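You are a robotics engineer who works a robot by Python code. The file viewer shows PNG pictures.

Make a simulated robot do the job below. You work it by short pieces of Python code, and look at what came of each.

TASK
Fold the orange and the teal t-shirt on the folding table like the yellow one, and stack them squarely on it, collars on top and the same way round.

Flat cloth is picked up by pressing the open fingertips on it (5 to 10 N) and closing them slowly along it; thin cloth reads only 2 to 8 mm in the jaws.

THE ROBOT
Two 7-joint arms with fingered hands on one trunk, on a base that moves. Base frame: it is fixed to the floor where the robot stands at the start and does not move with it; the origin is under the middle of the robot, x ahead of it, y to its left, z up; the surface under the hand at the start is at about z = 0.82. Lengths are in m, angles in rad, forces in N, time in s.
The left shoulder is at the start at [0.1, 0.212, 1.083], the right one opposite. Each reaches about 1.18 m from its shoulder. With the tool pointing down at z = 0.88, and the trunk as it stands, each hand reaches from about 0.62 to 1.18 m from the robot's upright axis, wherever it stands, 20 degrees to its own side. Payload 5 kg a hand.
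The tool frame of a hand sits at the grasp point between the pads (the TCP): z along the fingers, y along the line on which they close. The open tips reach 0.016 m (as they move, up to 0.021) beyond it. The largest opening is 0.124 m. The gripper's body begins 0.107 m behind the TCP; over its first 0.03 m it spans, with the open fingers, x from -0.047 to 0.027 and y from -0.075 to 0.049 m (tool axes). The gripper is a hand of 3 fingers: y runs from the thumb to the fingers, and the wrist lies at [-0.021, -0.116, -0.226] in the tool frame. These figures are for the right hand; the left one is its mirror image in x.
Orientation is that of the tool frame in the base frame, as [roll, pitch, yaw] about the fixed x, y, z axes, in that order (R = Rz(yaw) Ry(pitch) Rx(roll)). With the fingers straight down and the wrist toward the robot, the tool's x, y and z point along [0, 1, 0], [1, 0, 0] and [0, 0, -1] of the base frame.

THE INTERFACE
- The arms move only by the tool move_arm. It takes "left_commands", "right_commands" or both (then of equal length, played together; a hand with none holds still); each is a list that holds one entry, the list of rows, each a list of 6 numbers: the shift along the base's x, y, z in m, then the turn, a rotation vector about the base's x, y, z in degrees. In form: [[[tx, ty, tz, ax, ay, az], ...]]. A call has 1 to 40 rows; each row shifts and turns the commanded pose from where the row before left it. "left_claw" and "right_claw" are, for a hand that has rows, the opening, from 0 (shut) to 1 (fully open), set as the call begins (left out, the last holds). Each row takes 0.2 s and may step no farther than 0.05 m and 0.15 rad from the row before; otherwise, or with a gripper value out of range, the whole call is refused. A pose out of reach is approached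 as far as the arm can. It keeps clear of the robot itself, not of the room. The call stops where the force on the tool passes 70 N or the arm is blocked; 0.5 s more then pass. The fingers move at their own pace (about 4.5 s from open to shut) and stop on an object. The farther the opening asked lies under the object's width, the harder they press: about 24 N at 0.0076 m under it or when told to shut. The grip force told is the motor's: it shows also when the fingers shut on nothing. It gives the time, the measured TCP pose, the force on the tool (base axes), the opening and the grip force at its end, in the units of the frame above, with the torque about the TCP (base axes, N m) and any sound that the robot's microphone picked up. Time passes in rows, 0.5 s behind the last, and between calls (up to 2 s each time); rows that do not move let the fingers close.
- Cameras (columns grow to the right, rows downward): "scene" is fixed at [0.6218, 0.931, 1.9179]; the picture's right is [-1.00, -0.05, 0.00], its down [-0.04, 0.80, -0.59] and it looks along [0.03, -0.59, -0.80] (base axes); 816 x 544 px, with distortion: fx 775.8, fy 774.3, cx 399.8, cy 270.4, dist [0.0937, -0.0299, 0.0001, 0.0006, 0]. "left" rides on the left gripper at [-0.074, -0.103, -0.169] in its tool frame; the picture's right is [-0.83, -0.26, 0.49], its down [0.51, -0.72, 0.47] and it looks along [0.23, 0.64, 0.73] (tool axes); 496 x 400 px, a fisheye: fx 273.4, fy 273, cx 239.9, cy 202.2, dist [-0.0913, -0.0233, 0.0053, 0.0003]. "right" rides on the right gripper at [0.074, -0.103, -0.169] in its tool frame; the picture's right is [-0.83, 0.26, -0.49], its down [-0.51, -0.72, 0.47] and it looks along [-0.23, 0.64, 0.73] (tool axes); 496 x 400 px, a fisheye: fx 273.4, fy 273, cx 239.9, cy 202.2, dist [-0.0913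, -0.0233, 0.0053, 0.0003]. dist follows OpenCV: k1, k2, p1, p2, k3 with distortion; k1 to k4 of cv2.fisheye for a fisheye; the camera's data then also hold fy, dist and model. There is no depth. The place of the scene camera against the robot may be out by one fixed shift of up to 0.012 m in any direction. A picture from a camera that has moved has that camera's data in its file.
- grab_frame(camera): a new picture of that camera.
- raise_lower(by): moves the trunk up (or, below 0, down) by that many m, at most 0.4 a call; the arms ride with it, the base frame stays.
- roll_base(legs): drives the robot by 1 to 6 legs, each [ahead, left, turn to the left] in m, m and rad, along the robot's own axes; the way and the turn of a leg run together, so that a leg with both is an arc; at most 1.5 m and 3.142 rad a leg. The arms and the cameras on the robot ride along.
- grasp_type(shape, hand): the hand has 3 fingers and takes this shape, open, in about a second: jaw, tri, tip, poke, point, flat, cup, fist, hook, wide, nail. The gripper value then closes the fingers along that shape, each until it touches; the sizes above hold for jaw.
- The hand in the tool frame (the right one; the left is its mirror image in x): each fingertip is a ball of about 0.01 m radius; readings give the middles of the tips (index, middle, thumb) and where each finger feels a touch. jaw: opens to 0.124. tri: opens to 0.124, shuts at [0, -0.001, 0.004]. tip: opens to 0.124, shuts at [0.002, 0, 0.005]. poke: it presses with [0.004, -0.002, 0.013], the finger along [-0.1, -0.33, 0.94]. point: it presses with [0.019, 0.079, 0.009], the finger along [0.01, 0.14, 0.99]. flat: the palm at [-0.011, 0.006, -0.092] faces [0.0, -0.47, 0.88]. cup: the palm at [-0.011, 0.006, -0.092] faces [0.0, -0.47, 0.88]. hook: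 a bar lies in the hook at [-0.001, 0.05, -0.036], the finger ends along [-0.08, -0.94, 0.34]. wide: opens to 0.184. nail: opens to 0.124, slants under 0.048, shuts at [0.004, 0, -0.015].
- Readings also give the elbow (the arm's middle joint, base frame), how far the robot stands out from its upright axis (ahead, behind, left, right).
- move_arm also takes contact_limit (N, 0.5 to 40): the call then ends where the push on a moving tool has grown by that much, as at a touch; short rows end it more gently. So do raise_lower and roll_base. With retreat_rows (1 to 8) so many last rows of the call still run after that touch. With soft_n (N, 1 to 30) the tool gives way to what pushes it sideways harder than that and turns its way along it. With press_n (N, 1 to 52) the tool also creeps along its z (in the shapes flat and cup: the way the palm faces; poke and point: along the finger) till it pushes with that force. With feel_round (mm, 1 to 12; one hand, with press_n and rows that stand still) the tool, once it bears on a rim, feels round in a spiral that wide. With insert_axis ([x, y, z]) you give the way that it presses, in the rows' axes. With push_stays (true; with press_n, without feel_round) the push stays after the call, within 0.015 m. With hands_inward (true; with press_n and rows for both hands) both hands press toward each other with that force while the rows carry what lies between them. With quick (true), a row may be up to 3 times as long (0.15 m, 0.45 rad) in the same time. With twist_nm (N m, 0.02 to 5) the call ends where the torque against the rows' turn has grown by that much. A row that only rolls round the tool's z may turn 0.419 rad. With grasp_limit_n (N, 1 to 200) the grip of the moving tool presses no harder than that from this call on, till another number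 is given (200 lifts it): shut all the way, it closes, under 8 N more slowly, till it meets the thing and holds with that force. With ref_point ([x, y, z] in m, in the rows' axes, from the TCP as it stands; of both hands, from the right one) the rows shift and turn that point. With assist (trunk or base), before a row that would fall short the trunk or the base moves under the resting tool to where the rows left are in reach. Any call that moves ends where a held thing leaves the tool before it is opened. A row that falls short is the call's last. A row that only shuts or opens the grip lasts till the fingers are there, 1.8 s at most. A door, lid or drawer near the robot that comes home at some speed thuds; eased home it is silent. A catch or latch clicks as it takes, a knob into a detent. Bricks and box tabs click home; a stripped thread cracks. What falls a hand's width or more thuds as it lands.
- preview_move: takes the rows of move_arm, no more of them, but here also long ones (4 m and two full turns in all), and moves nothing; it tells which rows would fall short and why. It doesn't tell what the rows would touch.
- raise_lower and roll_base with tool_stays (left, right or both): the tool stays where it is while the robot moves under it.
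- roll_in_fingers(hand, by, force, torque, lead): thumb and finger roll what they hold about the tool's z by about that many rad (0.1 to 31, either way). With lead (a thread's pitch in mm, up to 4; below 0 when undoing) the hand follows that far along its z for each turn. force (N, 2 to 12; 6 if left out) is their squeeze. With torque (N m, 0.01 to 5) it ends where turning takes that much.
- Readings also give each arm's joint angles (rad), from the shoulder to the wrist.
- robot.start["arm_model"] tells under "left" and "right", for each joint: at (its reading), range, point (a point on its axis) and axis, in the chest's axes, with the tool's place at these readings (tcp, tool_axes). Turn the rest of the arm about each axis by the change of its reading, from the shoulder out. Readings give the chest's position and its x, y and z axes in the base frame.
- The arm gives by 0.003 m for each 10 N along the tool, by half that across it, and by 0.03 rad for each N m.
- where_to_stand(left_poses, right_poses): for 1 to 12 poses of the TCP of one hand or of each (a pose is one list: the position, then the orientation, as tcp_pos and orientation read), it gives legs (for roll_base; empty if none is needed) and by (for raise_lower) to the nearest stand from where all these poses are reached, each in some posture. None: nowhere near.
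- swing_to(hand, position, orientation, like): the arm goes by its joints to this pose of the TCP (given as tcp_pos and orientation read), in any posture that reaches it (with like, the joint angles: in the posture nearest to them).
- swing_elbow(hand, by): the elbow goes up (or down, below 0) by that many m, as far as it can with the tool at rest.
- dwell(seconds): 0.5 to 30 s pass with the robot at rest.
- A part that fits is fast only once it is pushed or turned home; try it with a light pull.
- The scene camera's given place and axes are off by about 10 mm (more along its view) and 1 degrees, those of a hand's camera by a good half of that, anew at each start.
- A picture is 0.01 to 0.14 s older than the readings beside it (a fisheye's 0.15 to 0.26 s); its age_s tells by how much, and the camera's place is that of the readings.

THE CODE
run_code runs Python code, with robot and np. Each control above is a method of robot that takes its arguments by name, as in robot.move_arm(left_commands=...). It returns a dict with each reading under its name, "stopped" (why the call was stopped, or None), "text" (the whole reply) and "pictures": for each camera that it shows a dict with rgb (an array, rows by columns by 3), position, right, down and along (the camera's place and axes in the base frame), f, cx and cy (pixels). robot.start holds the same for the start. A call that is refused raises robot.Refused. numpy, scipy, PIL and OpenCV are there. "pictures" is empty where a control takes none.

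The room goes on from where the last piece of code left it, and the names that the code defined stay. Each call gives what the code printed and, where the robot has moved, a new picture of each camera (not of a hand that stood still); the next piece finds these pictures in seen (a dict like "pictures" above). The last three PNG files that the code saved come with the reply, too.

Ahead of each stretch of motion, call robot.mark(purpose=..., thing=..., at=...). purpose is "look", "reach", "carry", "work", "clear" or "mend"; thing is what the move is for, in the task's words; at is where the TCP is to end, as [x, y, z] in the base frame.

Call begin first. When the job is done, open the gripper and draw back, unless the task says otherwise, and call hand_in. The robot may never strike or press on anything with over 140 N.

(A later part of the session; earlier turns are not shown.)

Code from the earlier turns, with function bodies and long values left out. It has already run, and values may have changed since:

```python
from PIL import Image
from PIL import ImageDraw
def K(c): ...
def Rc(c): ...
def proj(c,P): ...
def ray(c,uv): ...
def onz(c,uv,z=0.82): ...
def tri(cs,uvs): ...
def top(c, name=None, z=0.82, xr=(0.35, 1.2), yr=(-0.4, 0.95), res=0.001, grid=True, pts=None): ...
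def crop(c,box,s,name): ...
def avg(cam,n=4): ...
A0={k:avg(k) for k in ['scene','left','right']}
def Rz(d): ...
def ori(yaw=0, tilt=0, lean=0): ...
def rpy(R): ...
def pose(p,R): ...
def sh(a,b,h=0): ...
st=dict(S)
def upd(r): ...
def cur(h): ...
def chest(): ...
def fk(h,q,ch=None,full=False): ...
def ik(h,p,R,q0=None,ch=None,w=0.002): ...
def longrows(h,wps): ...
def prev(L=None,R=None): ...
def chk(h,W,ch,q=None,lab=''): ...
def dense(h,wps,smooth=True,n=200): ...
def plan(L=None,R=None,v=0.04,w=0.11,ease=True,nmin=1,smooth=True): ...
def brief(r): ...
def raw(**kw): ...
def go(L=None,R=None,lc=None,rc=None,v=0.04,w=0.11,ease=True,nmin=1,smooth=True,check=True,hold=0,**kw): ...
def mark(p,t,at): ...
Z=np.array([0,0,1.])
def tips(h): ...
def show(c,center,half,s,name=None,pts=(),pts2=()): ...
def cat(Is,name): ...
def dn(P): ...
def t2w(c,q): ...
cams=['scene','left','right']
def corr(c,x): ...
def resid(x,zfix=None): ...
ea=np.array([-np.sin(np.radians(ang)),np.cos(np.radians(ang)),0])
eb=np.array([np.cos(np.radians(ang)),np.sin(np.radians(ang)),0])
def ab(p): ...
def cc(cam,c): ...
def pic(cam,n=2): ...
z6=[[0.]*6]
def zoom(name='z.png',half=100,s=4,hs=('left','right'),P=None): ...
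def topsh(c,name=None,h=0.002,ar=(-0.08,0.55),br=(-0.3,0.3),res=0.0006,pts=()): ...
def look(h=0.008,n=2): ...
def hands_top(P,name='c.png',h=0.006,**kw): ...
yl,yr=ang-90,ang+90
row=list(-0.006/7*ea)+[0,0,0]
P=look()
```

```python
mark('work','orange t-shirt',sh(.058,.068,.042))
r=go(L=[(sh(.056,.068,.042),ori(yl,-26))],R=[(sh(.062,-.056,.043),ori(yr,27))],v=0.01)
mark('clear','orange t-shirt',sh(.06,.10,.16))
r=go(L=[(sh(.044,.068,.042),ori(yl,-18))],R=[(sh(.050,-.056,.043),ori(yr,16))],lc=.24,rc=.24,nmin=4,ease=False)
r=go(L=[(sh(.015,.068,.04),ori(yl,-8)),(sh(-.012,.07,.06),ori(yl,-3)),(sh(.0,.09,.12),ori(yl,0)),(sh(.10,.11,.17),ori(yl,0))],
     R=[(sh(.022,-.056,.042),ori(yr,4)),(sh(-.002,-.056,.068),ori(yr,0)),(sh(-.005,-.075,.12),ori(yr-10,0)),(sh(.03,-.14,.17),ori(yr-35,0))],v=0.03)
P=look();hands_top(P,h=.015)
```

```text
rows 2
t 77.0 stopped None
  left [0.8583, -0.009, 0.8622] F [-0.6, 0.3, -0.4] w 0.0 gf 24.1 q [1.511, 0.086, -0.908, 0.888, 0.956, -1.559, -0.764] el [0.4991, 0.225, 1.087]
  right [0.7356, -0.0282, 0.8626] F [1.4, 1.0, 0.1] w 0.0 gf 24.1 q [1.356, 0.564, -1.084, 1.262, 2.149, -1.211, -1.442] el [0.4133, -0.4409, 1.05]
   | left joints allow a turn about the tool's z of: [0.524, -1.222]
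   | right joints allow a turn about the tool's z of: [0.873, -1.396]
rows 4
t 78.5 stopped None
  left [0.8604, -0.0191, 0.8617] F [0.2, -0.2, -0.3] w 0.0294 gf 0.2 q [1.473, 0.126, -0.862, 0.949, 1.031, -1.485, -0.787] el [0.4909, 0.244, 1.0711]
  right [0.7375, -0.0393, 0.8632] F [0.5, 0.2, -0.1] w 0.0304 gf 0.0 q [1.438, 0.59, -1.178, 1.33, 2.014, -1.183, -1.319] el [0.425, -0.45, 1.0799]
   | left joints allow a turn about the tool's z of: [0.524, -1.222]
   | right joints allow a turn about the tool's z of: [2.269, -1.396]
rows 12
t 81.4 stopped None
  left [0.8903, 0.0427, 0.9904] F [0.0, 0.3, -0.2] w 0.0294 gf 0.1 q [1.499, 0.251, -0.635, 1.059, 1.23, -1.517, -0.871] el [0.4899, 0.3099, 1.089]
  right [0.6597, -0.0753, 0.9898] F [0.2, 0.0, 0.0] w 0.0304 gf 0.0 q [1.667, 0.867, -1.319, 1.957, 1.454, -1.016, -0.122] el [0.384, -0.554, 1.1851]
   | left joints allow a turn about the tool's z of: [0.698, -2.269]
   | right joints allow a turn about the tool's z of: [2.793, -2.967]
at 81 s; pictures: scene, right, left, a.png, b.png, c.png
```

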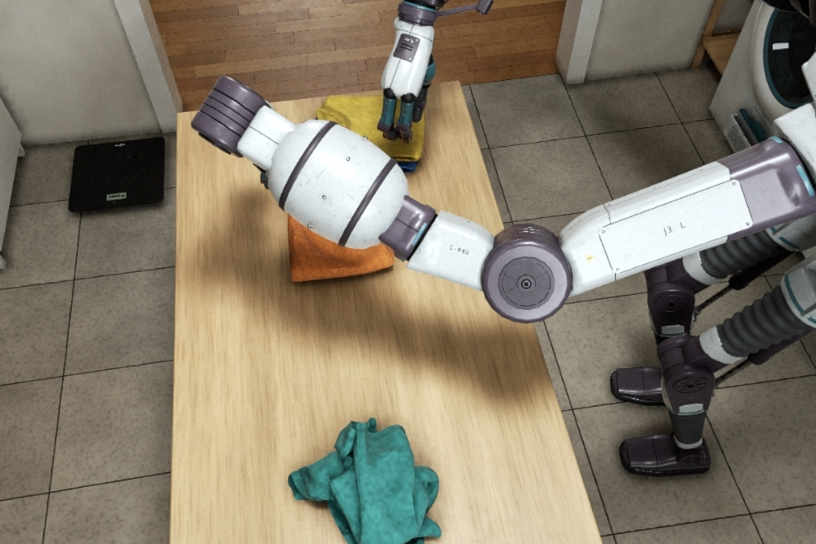

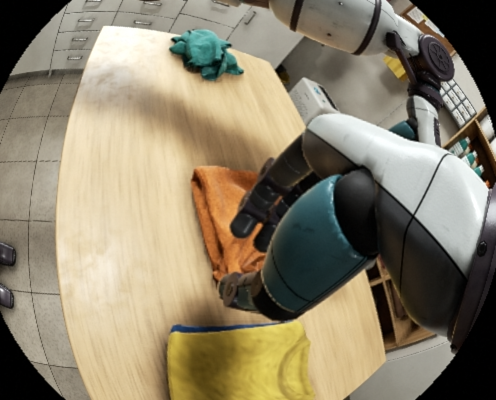

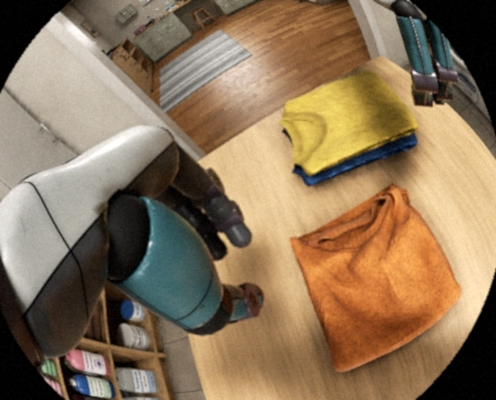

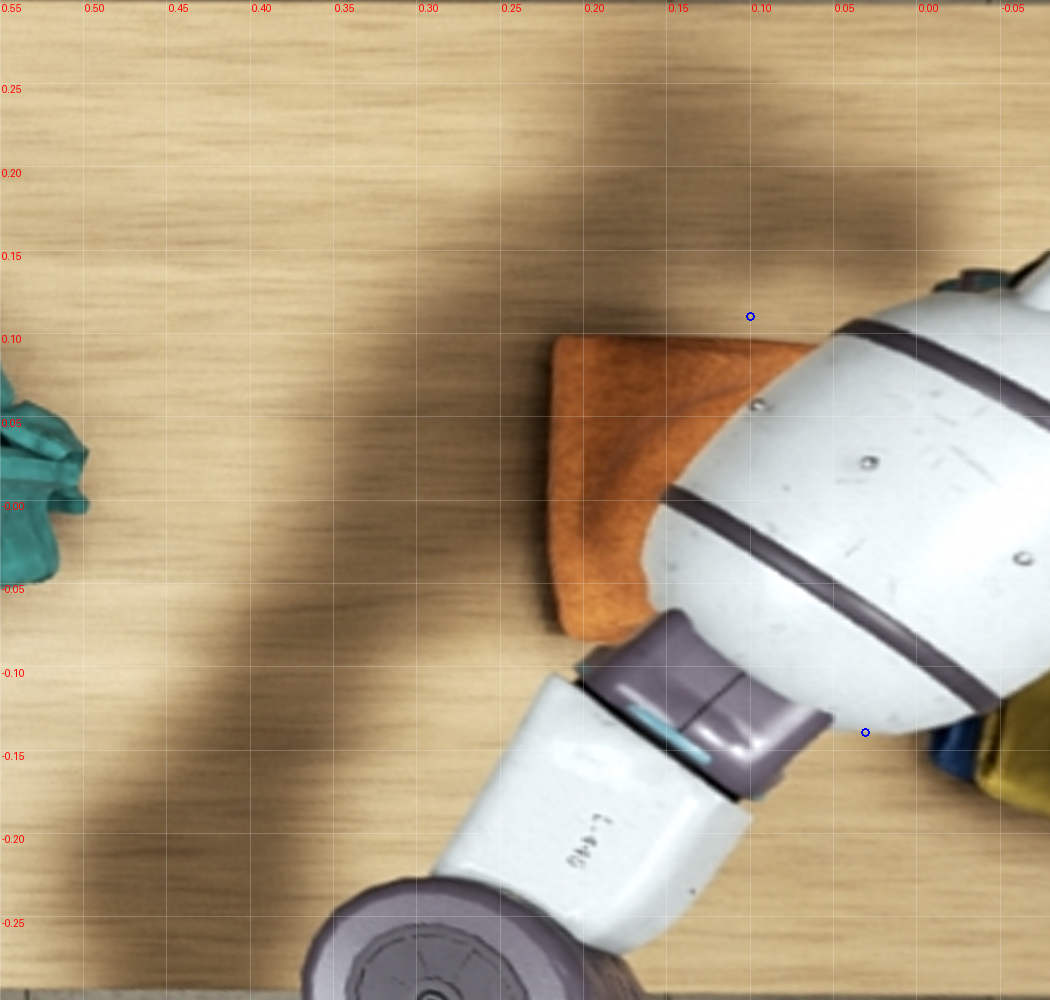

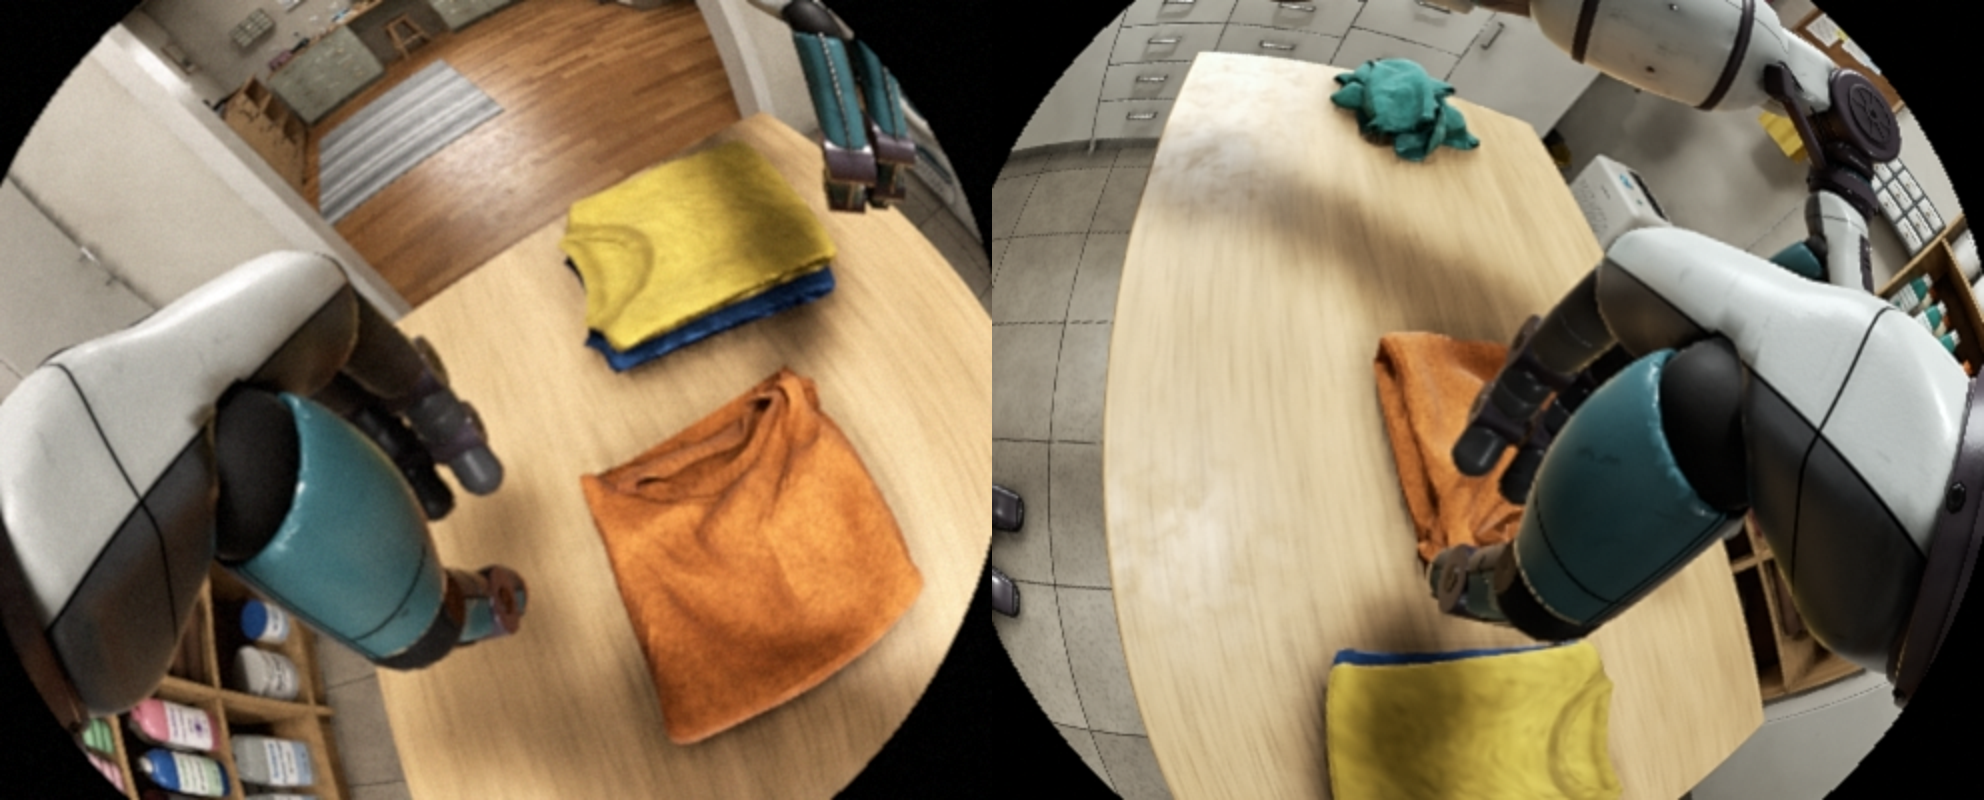

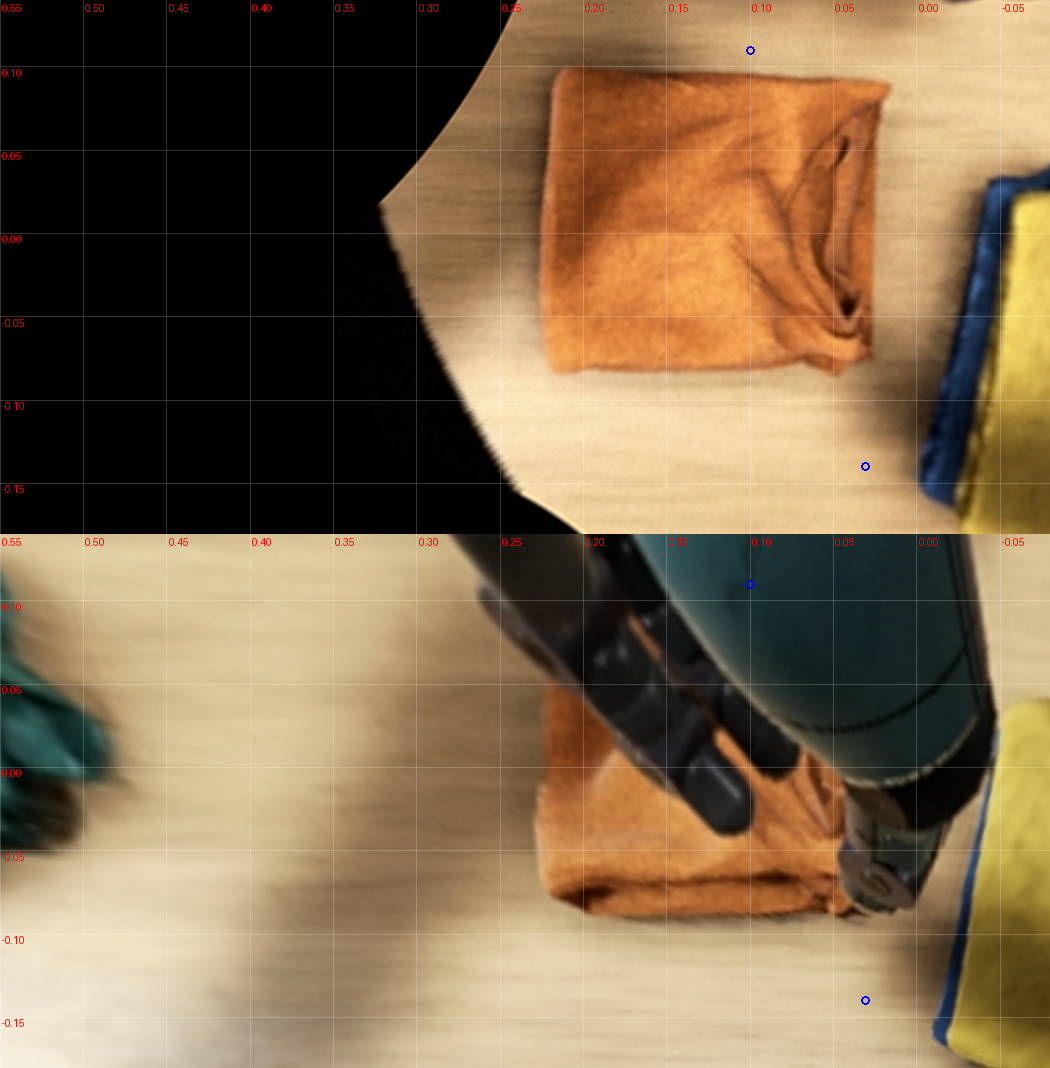

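```python
c=pic('left',6)
show(c,sh(.09,.0,.02),105,6,'a.png')
topsh(c,'c.png',h=.02,ar=(-0.02,0.25),br=(-.11,.12),res=.00025)
```

```text
at 81 s; pictures: a.png, c.png
```

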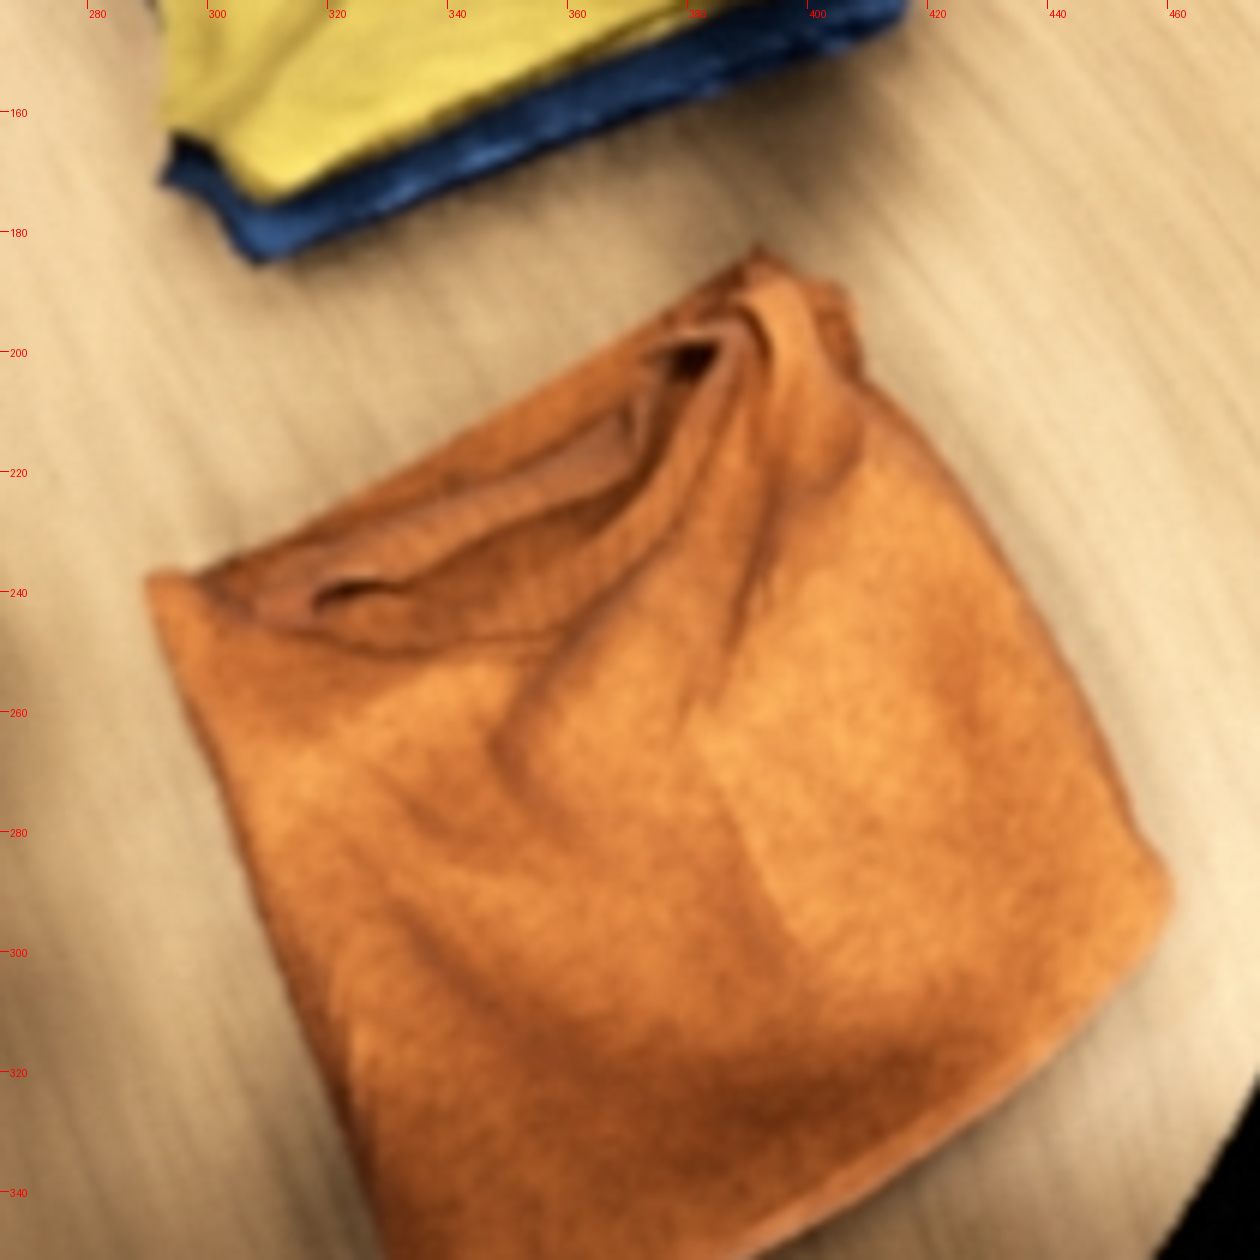

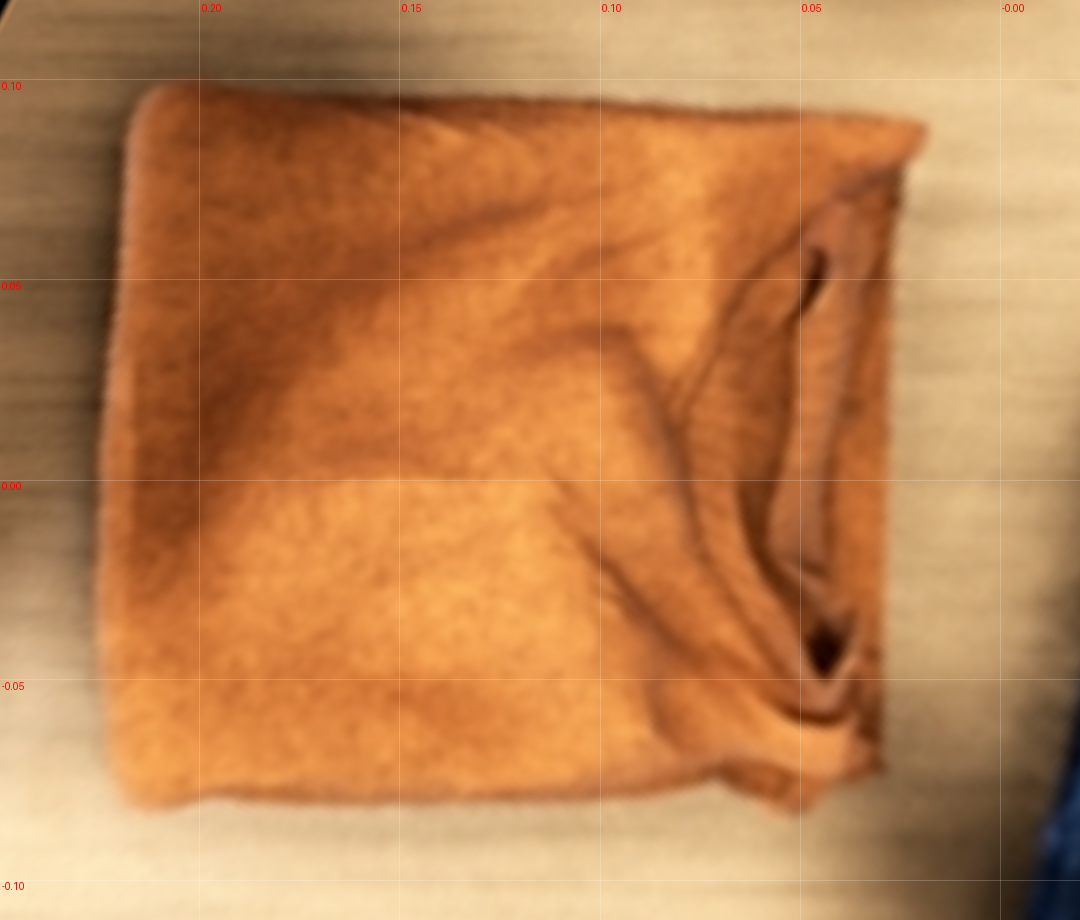

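```python
sc0=cc('scene',A0['scene']);cl=c;cr=P['right']
# yellow corners seen now by the left camera and at the start by the scene camera
Is=[Image.fromarray(top(k,z=0.857,xr=(0.6,0.9),yr=(-0.35,-0.06),res=0.0005)) for k in (sc0,cl,cr)]
for I in Is:
    D=ImageDraw.Draw(I,'RGBA')
    for x in (0.65,0.7,0.75,0.8,0.85): D.line([(0,(0.9-x)/.0005),(I.width,(0.9-x)/.0005)],fill=(255,0,0,90));D.text((2,(0.9-x)/.0005),str(x),fill='red')
    for y in (-.1,-.15,-.2,-.25,-.3): D.line([((-.06-y)/.0005,0),((-.06-y)/.0005,I.height)],fill=(255,0,0,90));D.text(((-.06-y)/.0005+2,2),str(y),fill='red')
cat(Is,'a.png')
def carry(yL0,yL1,yR0,yR1):
    pl,pr=sh(.195,.07,.02),sh(.2,-.055,.02);m0=(pl+pr)/2;m1=np.array([.66,-.21,.885]);L=[];R=[]
    for f,hh,mm in ((0,0,m0),(0,.22,m0),(.5,.26,None),(1,.27,np.array([.85,-.205,.84])),(1,0,m1)):
        if mm is None: mm=(m0+np.array([.85,-.205,.84]))/2
        d=Rz(80*f)@(pl-pr)/2
        L.append((mm+d+hh*Z,ori(yL0+(yL1-yL0)*f)));R.append((mm-d+hh*Z,ori(yR0+(yR1-yR0)*f)))
    return L,R
for cfg in ((-78,-10,102,175),(-95,-20,-50,30),(-78,-5,12,92)):
    L,R=carry(*cfg);print(cfg)
    prev([(L[0][0]+.1*Z,L[0][1])]+L,[(R[0][0]+.1*Z,R[0][1])]+R)
```

```text
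(-78, -10, 102, 175)
right hand would fall short: row 5 (row 5: joint 3, 6 at its end (1 is at the shoulder); short by 0.008 m and 0.017 rad; another posture of the arm reaches the last pose; with assist the robot looks for a place from which the rows are in reach)
left fingertips at the last pose, as now bent (base frame): [[0.683, -0.161, 0.88], [0.688, -0.137, 0.88], [0.636, -0.143, 0.881]]
right fingertips at the last pose, as now bent (base frame): [[0.633, -0.279, 0.88], [0.636, -0.256, 0.88], [0.685, -0.275, 0.882]]
(-95, -20, -50, 30)
every row is in reach
left fingertips at the last pose, as now bent (base frame): [[0.681, -0.164, 0.88], [0.69, -0.142, 0.88], [0.637, -0.139, 0.881]]
right fingertips at the last pose, as now bent (base frame): [[0.676, -0.253, 0.88], [0.687, -0.274, 0.88], [0.636, -0.286, 0.882]]
(-78, -5, 12, 92)
every row is in reach
left fingertips at the last pose, as now bent (base frame): [[0.684, -0.159, 0.88], [0.687, -0.135, 0.88], [0.635, -0.146, 0.881]]
right fingertips at the last pose, as now bent (base frame): [[0.65, -0.248, 0.88], [0.673, -0.248, 0.88], [0.66, -0.299, 0.882]]
at 81 s; pictures: scene, a.png
```

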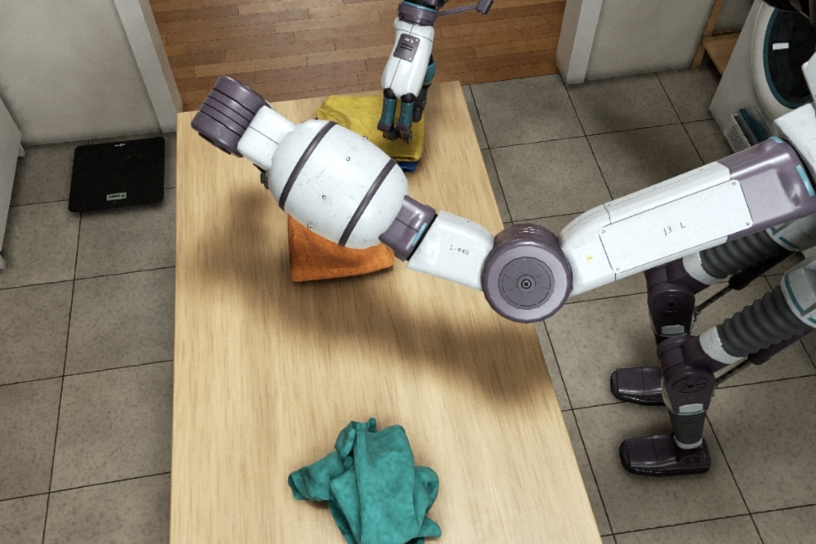

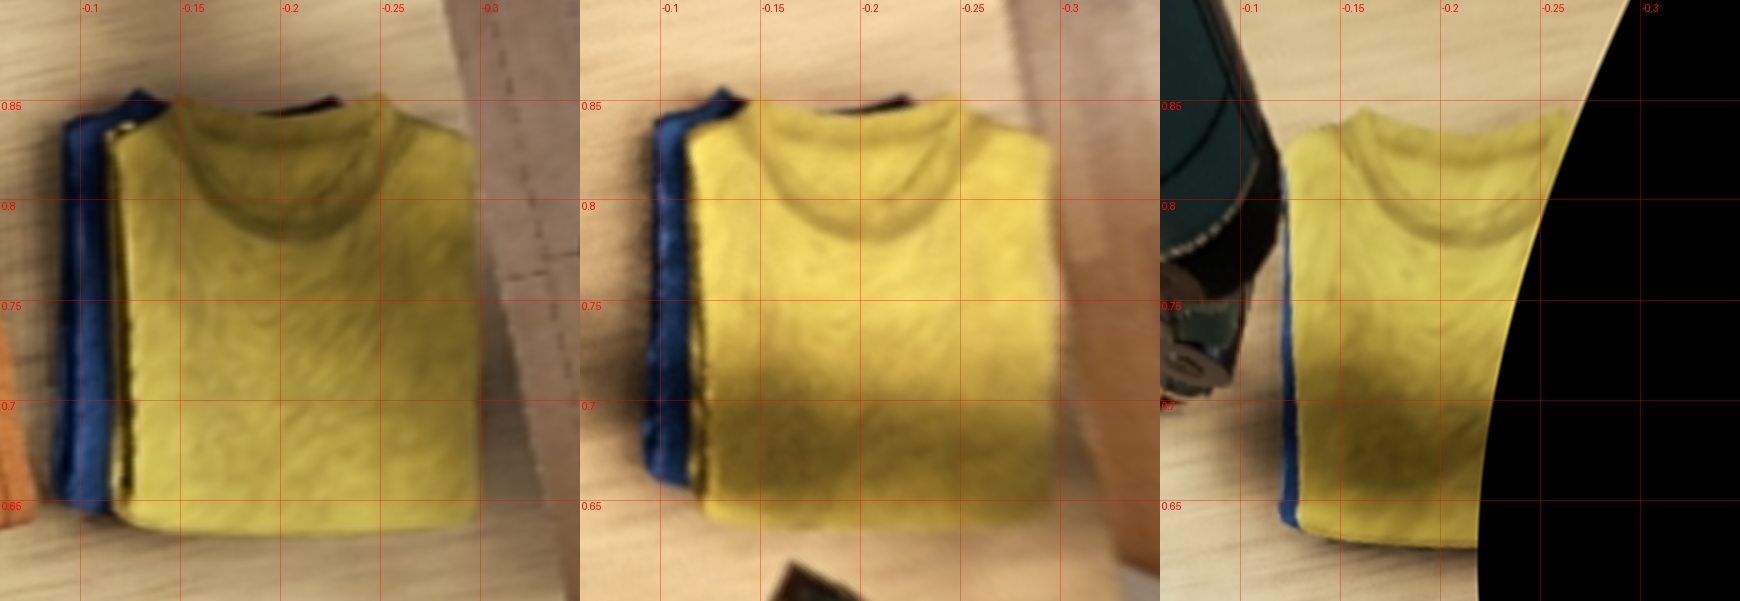

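```python
gL=sh(.187,.071);gR=sh(.191,-.054);yl,yr=-95,-54
mark('reach','orange t-shirt',gL+.02*Z)
r=go(L=[(gL+.11*Z+.02*eb,ori(yl+2)),(gL+.05*Z,ori(yl))],R=[(gR+.11*Z-.03*eb-.01*ea,ori(yr+15)),(gR+.05*Z,ori(yr))],lc=.35,rc=.35,w=0.14)
P={k:pic(k,2) for k in cams}
cat([show(P[h],cur(h)[0],130,3,pts2=[t*[1,1,0]+[0,0,.835] for t in tips(h)]) for h in('left','right')],'b.png')
```

```text
rows 18
t 86.7 stopped None
  left [0.835, 0.12, 0.8706] F [0.0, 0.0, -0.1] w 0.0416 gf 0.0 q [1.62, 0.531, -1.304, 1.084, 1.876, -1.248, -1.26] el [0.467, 0.424, 1.1388]
  right [0.7112, 0.0984, 0.8708] F [0.4, -0.1, 0.1] w 0.0429 gf 0.0 q [1.738, 0.148, -1.669, 1.541, 0.867, -1.89, 2.314] el [0.525, -0.247, 1.164]
   | left joints allow a turn about the tool's z of: [0.0, -0.698]
   | right joints allow a turn about the tool's z of: [0.0, -2.094]
at 87 s; pictures: scene, right, left, b.png
```

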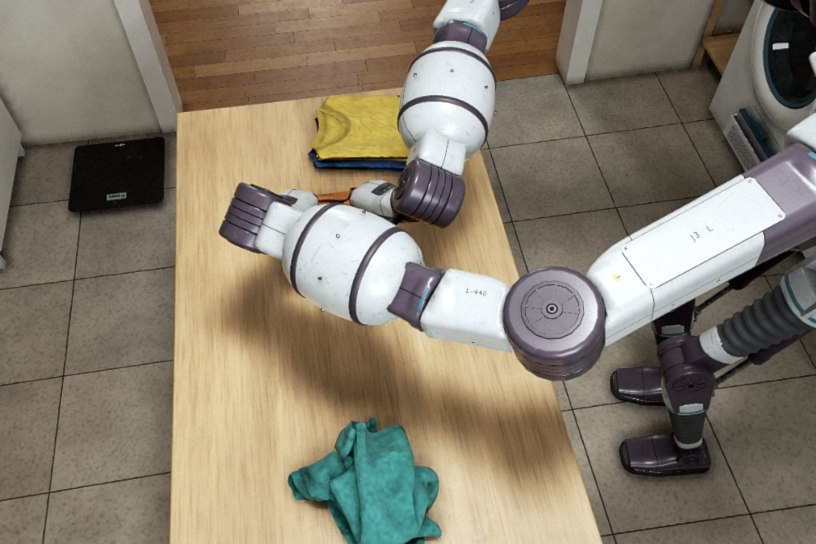

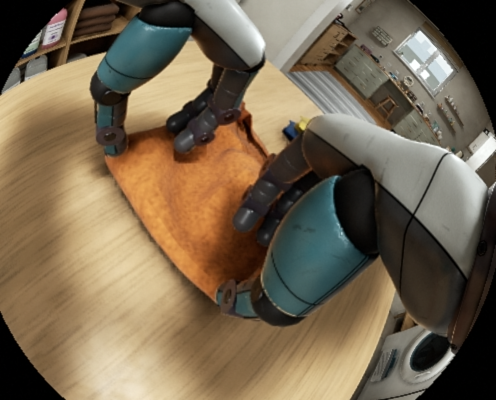

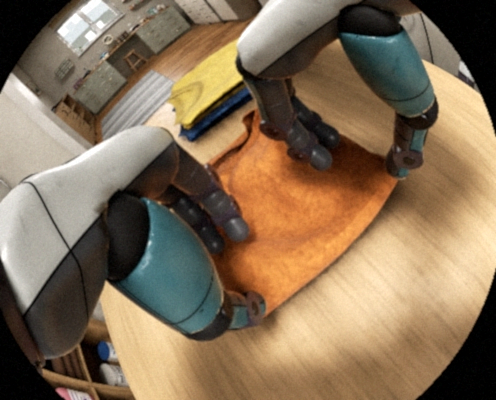

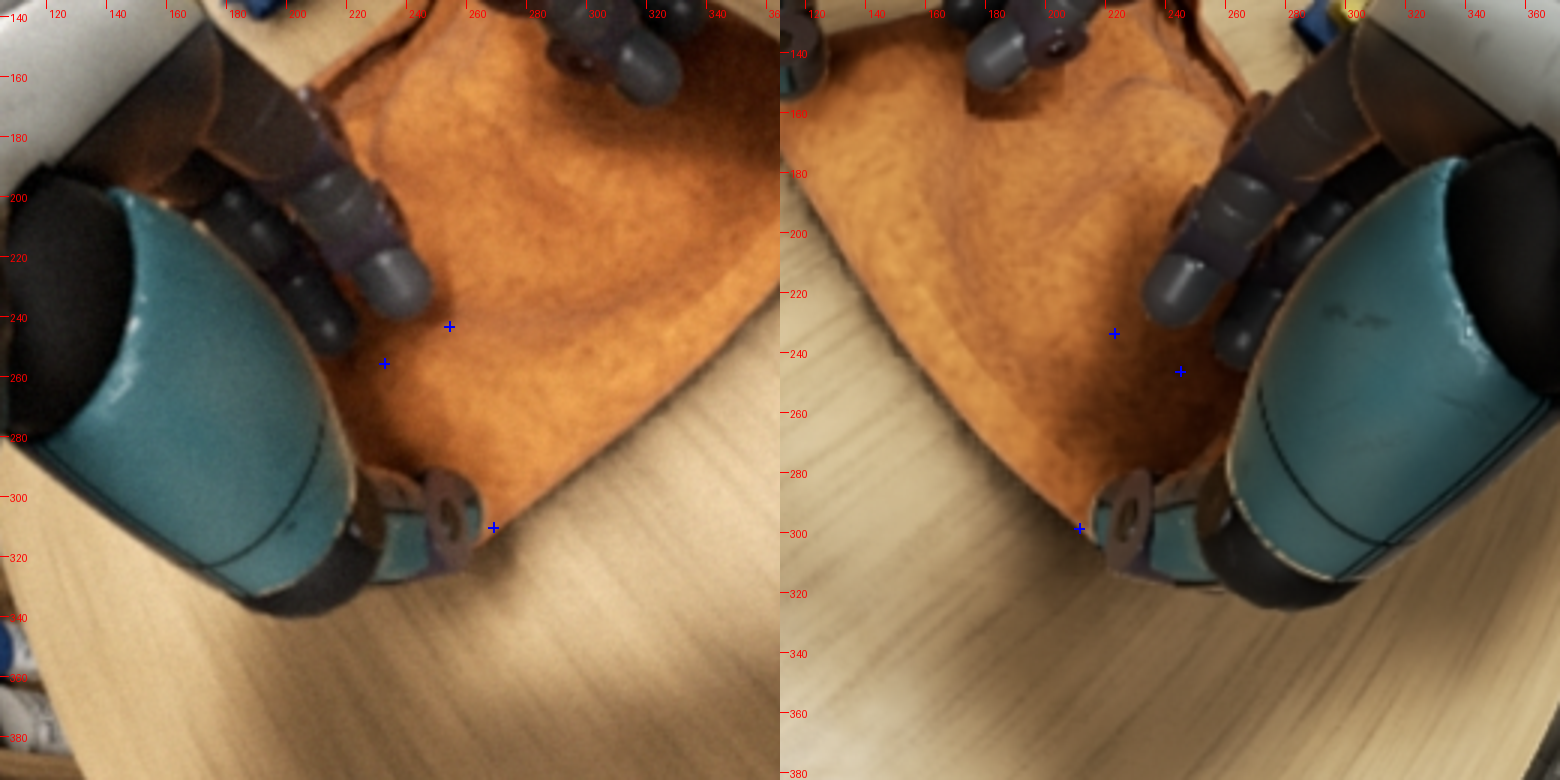

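```python
gL=sh(.184,.071);gR=sh(.188,-.054)
mark('reach','orange t-shirt',gL+.02*Z)
r=go(L=[(gL+.027*Z,ori(yl))],R=[(gR+.027*Z,ori(yr))],v=0.015)
r=raw(left_commands=[z6*6],right_commands=[z6*6],press_n=7)
row=list(-0.006/7*ea)+[0,0,0]
r=raw(left_commands=[[row]*7+z6*2],right_commands=[[row]*7+z6*2],left_claw=0,right_claw=0,press_n=7)
print(st['left_fingertips'],st['right_fingertips'])
if min(st['left_grip_force'],st['right_grip_force'])>15:
    mark('carry','orange t-shirt',sh(.165,.071,.08))
    r=go(L=[(sh(.165,.071,.08),ori(yl))],R=[(sh(.169,-.054,.08),ori(yr))],v=0.02)
P=look()
```

```text
rows 2
t 87.5 stopped None
  left [0.8359, 0.117, 0.8472] F [0.0, -0.3, 0.8] w 0.0416 gf 0.0 q [1.599, 0.504, -1.302, 1.04, 1.866, -1.25, -1.292] el [0.4689, 0.412, 1.129]
  right [0.7125, 0.0962, 0.8471] F [0.2, -0.1, 0.3] w 0.0429 gf 0.1 q [1.709, 0.145, -1.677, 1.517, 0.843, -1.871, 2.318] el [0.5209, -0.245, 1.1498]
   | left joints allow a turn about the tool's z of: [0.0, -0.698]
   | right joints allow a turn about the tool's z of: [0.0, -1.92]
t 89.4 stopped None
  left [0.8345, 0.1165, 0.8414] F [-0.3, 0.5, 5.7] w 0.0429 gf 0.0 q [1.588, 0.503, -1.297, 1.033, 1.866, -1.244, -1.302] el [0.468, 0.412, 1.1242]
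  right [0.7116, 0.096, 0.8403] F [0.3, -0.3, 5.6] w 0.0442 gf 0.0 q [1.698, 0.143, -1.681, 1.51, 0.834, -1.864, 2.318] el [0.5201, -0.2451, 1.1449]
   | left_mean force: [-0.12, -0.03, 4.05]
   | right_mean force: [0.41, -0.14, 3.2]
   | left joints allow a turn about the tool's z of: [0.0, -0.698]
   | right joints allow a turn about the tool's z of: [0.0, -1.92]
t 93.5 stopped None
  left [0.8349, 0.1118, 0.8418] F [-2.8, 1.6, 7.7] w 0.0057 gf 24.1 q [1.59, 0.492, -1.297, 1.03, 1.857, -1.246, -1.293] el [0.4701, 0.4068, 1.124]
  right [0.7135, 0.092, 0.8406] F [2.5, 2.3, 6.7] w 0.0003 gf 24.2 q [1.696, 0.154, -1.677, 1.515, 0.829, -1.857, 2.314] el [0.5199, -0.25, 1.145]
   | left_mean force: [-3.58, 1.6, 6.93]
   | right_mean force: [2.48, 2.54, 6.96]
   | left joints allow a turn about the tool's z of: [0.0, -0.698]
   | right joints allow a turn about the tool's z of: [0.0, -1.92]
[[-0.008, 0.0118, 0.0044], [0.0153, 0.0124, 0.0038], [-0.0007, -0.0138, 0.0031]] [[0.0037, 0.0079, 0.0051], [-0.0152, 0.0084, 0.0041], [-0.0013, -0.014, 0.0047]]
rows 6
t 95.2 stopped None
  left [0.8403, 0.0989, 0.8965] F [-2.1, -0.6, -0.4] w 0.0055 gf 24.4 q [1.637, 0.499, -1.276, 1.077, 1.855, -1.279, -1.216] el [0.476, 0.41, 1.146]
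  right [0.7157, 0.0759, 0.8956] F [2.0, 0.1, -0.4] w 0.0 gf 23.7 q [1.798, 0.19, -1.689, 1.583, 0.93, -1.883, 2.32] el [0.5289, -0.2669, 1.1922]
   | left joints allow a turn about the tool's z of: [0.0, -0.698]
   | right joints allow a turn about the tool's z of: [0.0, -4.363]
at 98 s; pictures: scene, right, left, a.png, b.png
```

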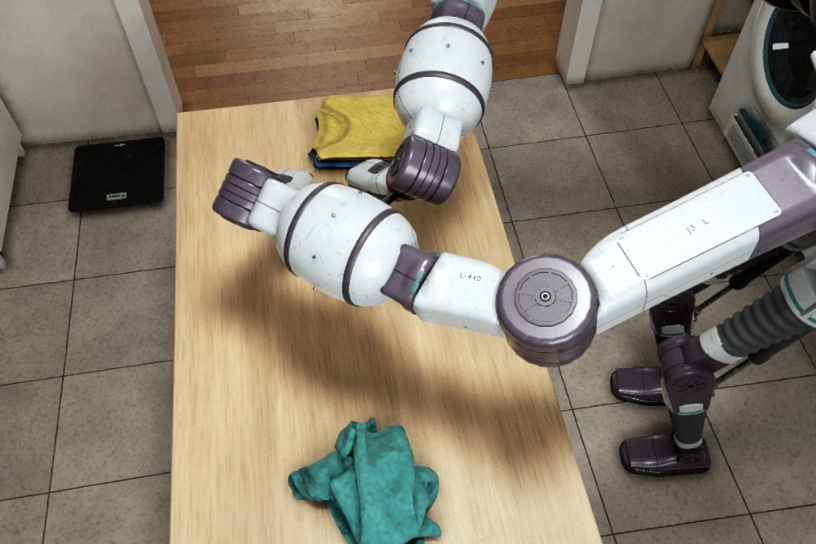

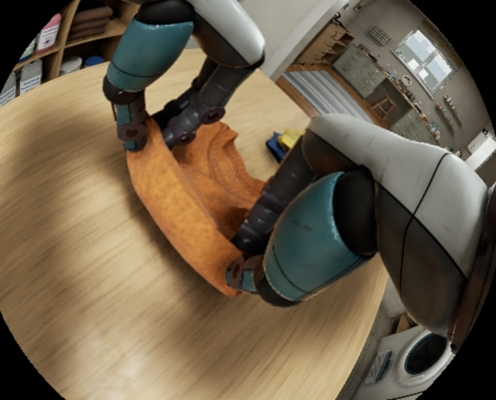

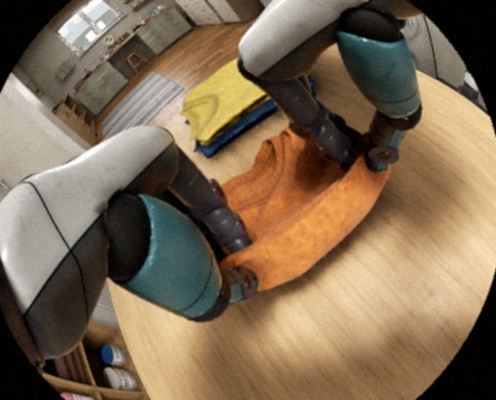

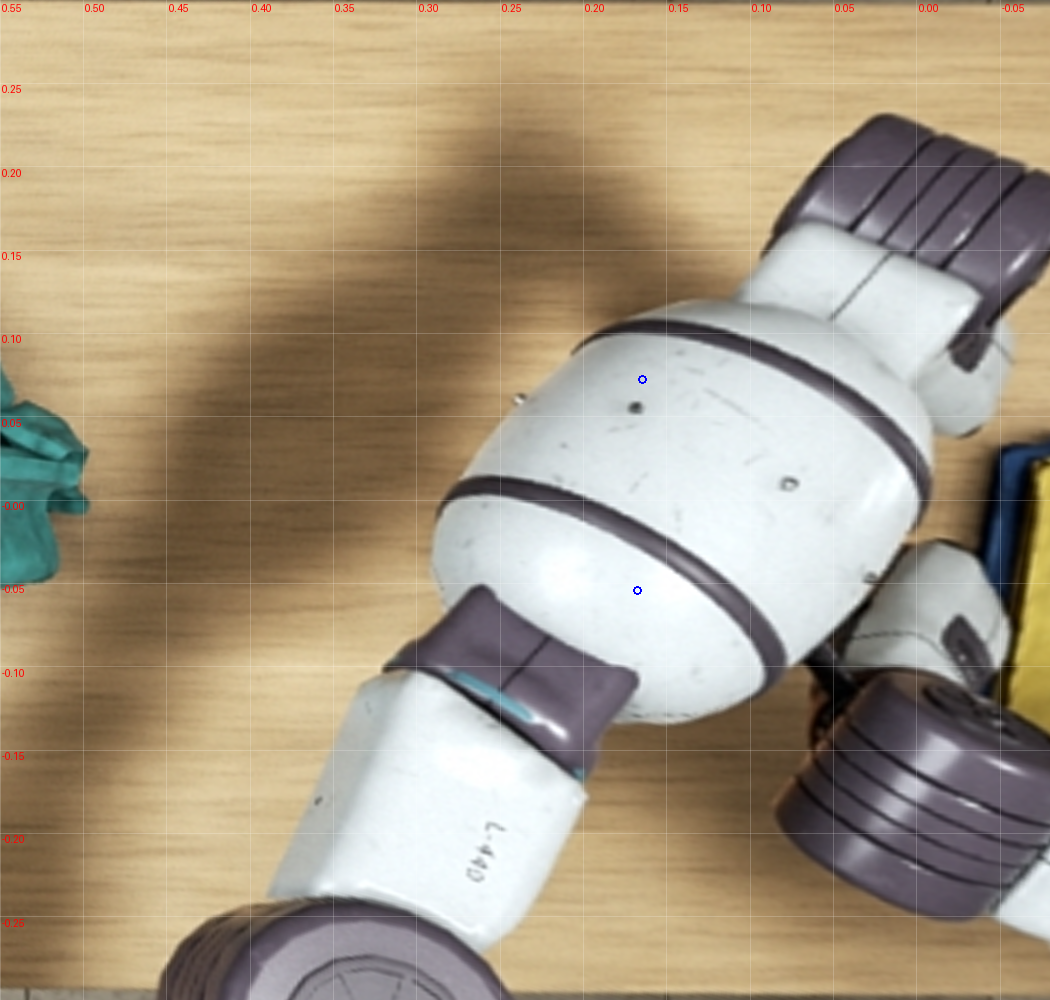

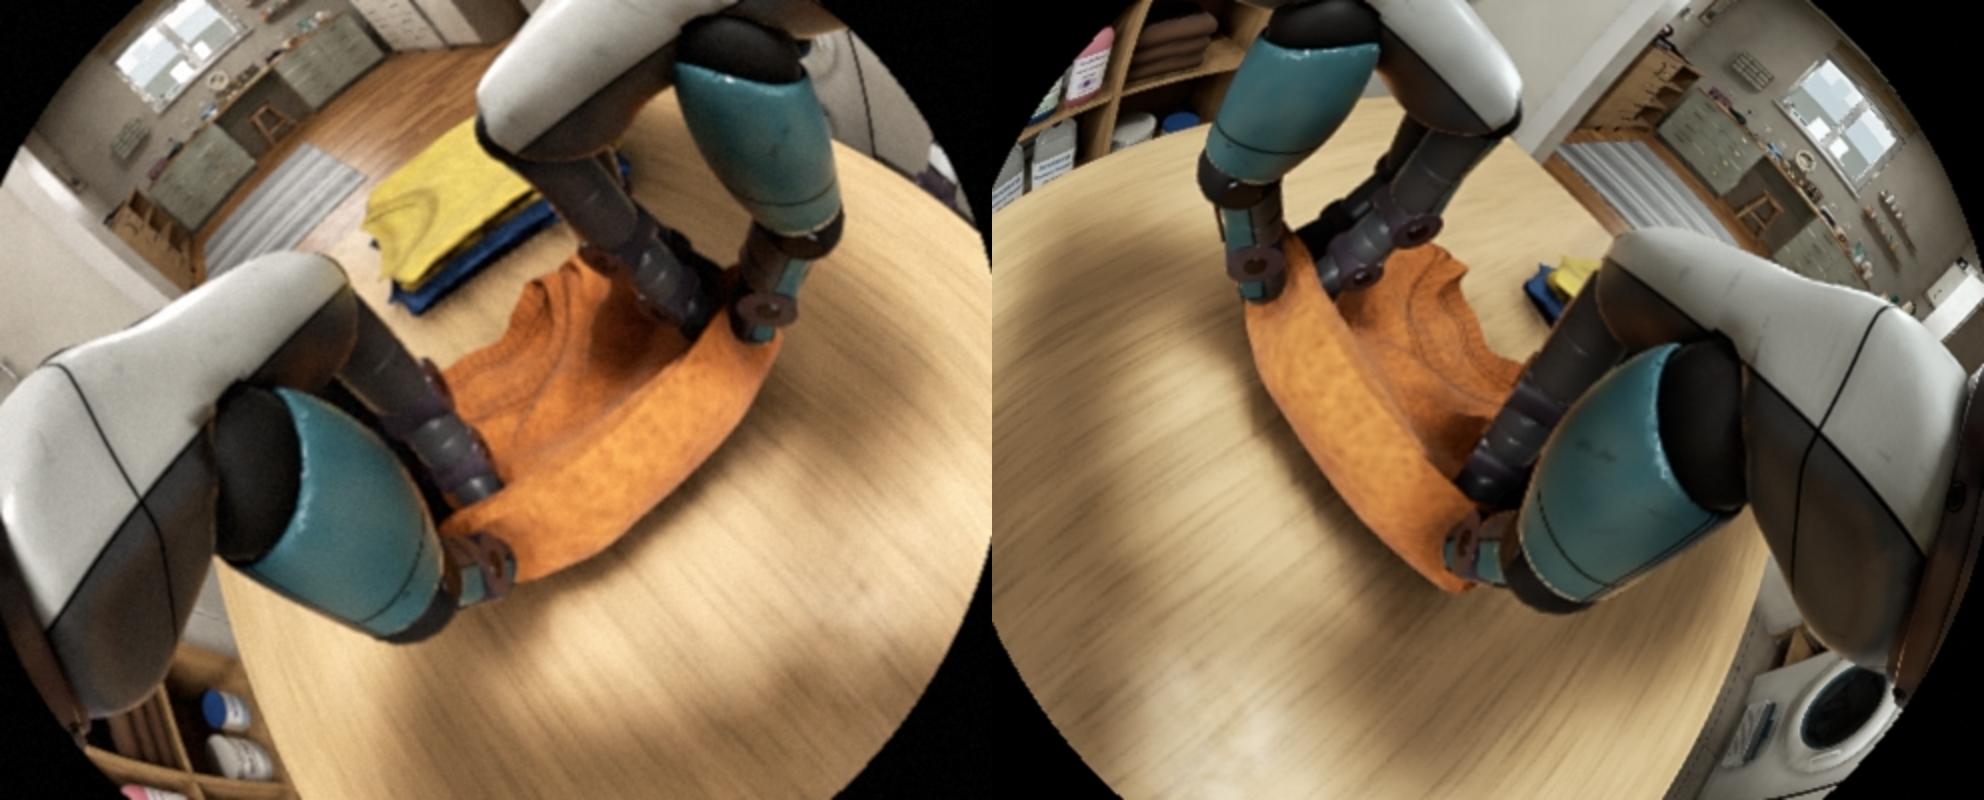

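```python
pl,pr=cur('left')[0],cur('right')[0];m0=(pl+pr)/2;d0=(pl-pr)/2;d0[2]=0
print(np.degrees(np.arctan2(d0[1],d0[0])),np.linalg.norm(d0)*2)
d0=d0/np.linalg.norm(d0)*0.0605
def two(m,rot,yL,yR,tl=0,tr=0):
    d=Rz(rot)@d0;m=np.array(m,float);return (m+d,ori(yL,tl)),(m-d,ori(yR,tr))
W=[two(m0+.08*Z-.035*ea,0,-97,-51),two(m0+.175*Z-.06*ea,8,-90,-43),two([.835,-.06,1.09],48,-52,-2),two([.86,-.21,1.09],80,-22,28)]
mark('carry','orange t-shirt',W[-1][0][0])
r=go(L=[w[0] for w in W],R=[w[1] for w in W],v=0.028,w=0.09)
P=look()
show(P['scene'],[.86,-.21,.97],130,4,'a.png')
```

```text
10.45854083550818 0.1267050117398677
rows 23
t 104.4 stopped None
  left [0.8598, -0.1496, 1.0899] F [0.4, -0.2, -0.1] w 0.0044 gf 23.7 q [1.993, 0.246, -1.52, 1.361, 1.117, -1.155, 0.817] el [0.5339, 0.2941, 1.29]
  right [0.8602, -0.2691, 1.0903] F [0.1, 0.4, -0.4] w 0.0 gf 23.9 q [2.084, 0.899, -1.655, 1.506, 1.553, -0.937, 0.141] el [0.3851, -0.564, 1.3119]
   | left joints allow a turn about the tool's z of: [1.745, -1.571]
   | right joints allow a turn about the tool's z of: [0.873, -1.92]
at 106 s; pictures: scene, right, left, b.png, a.png
```

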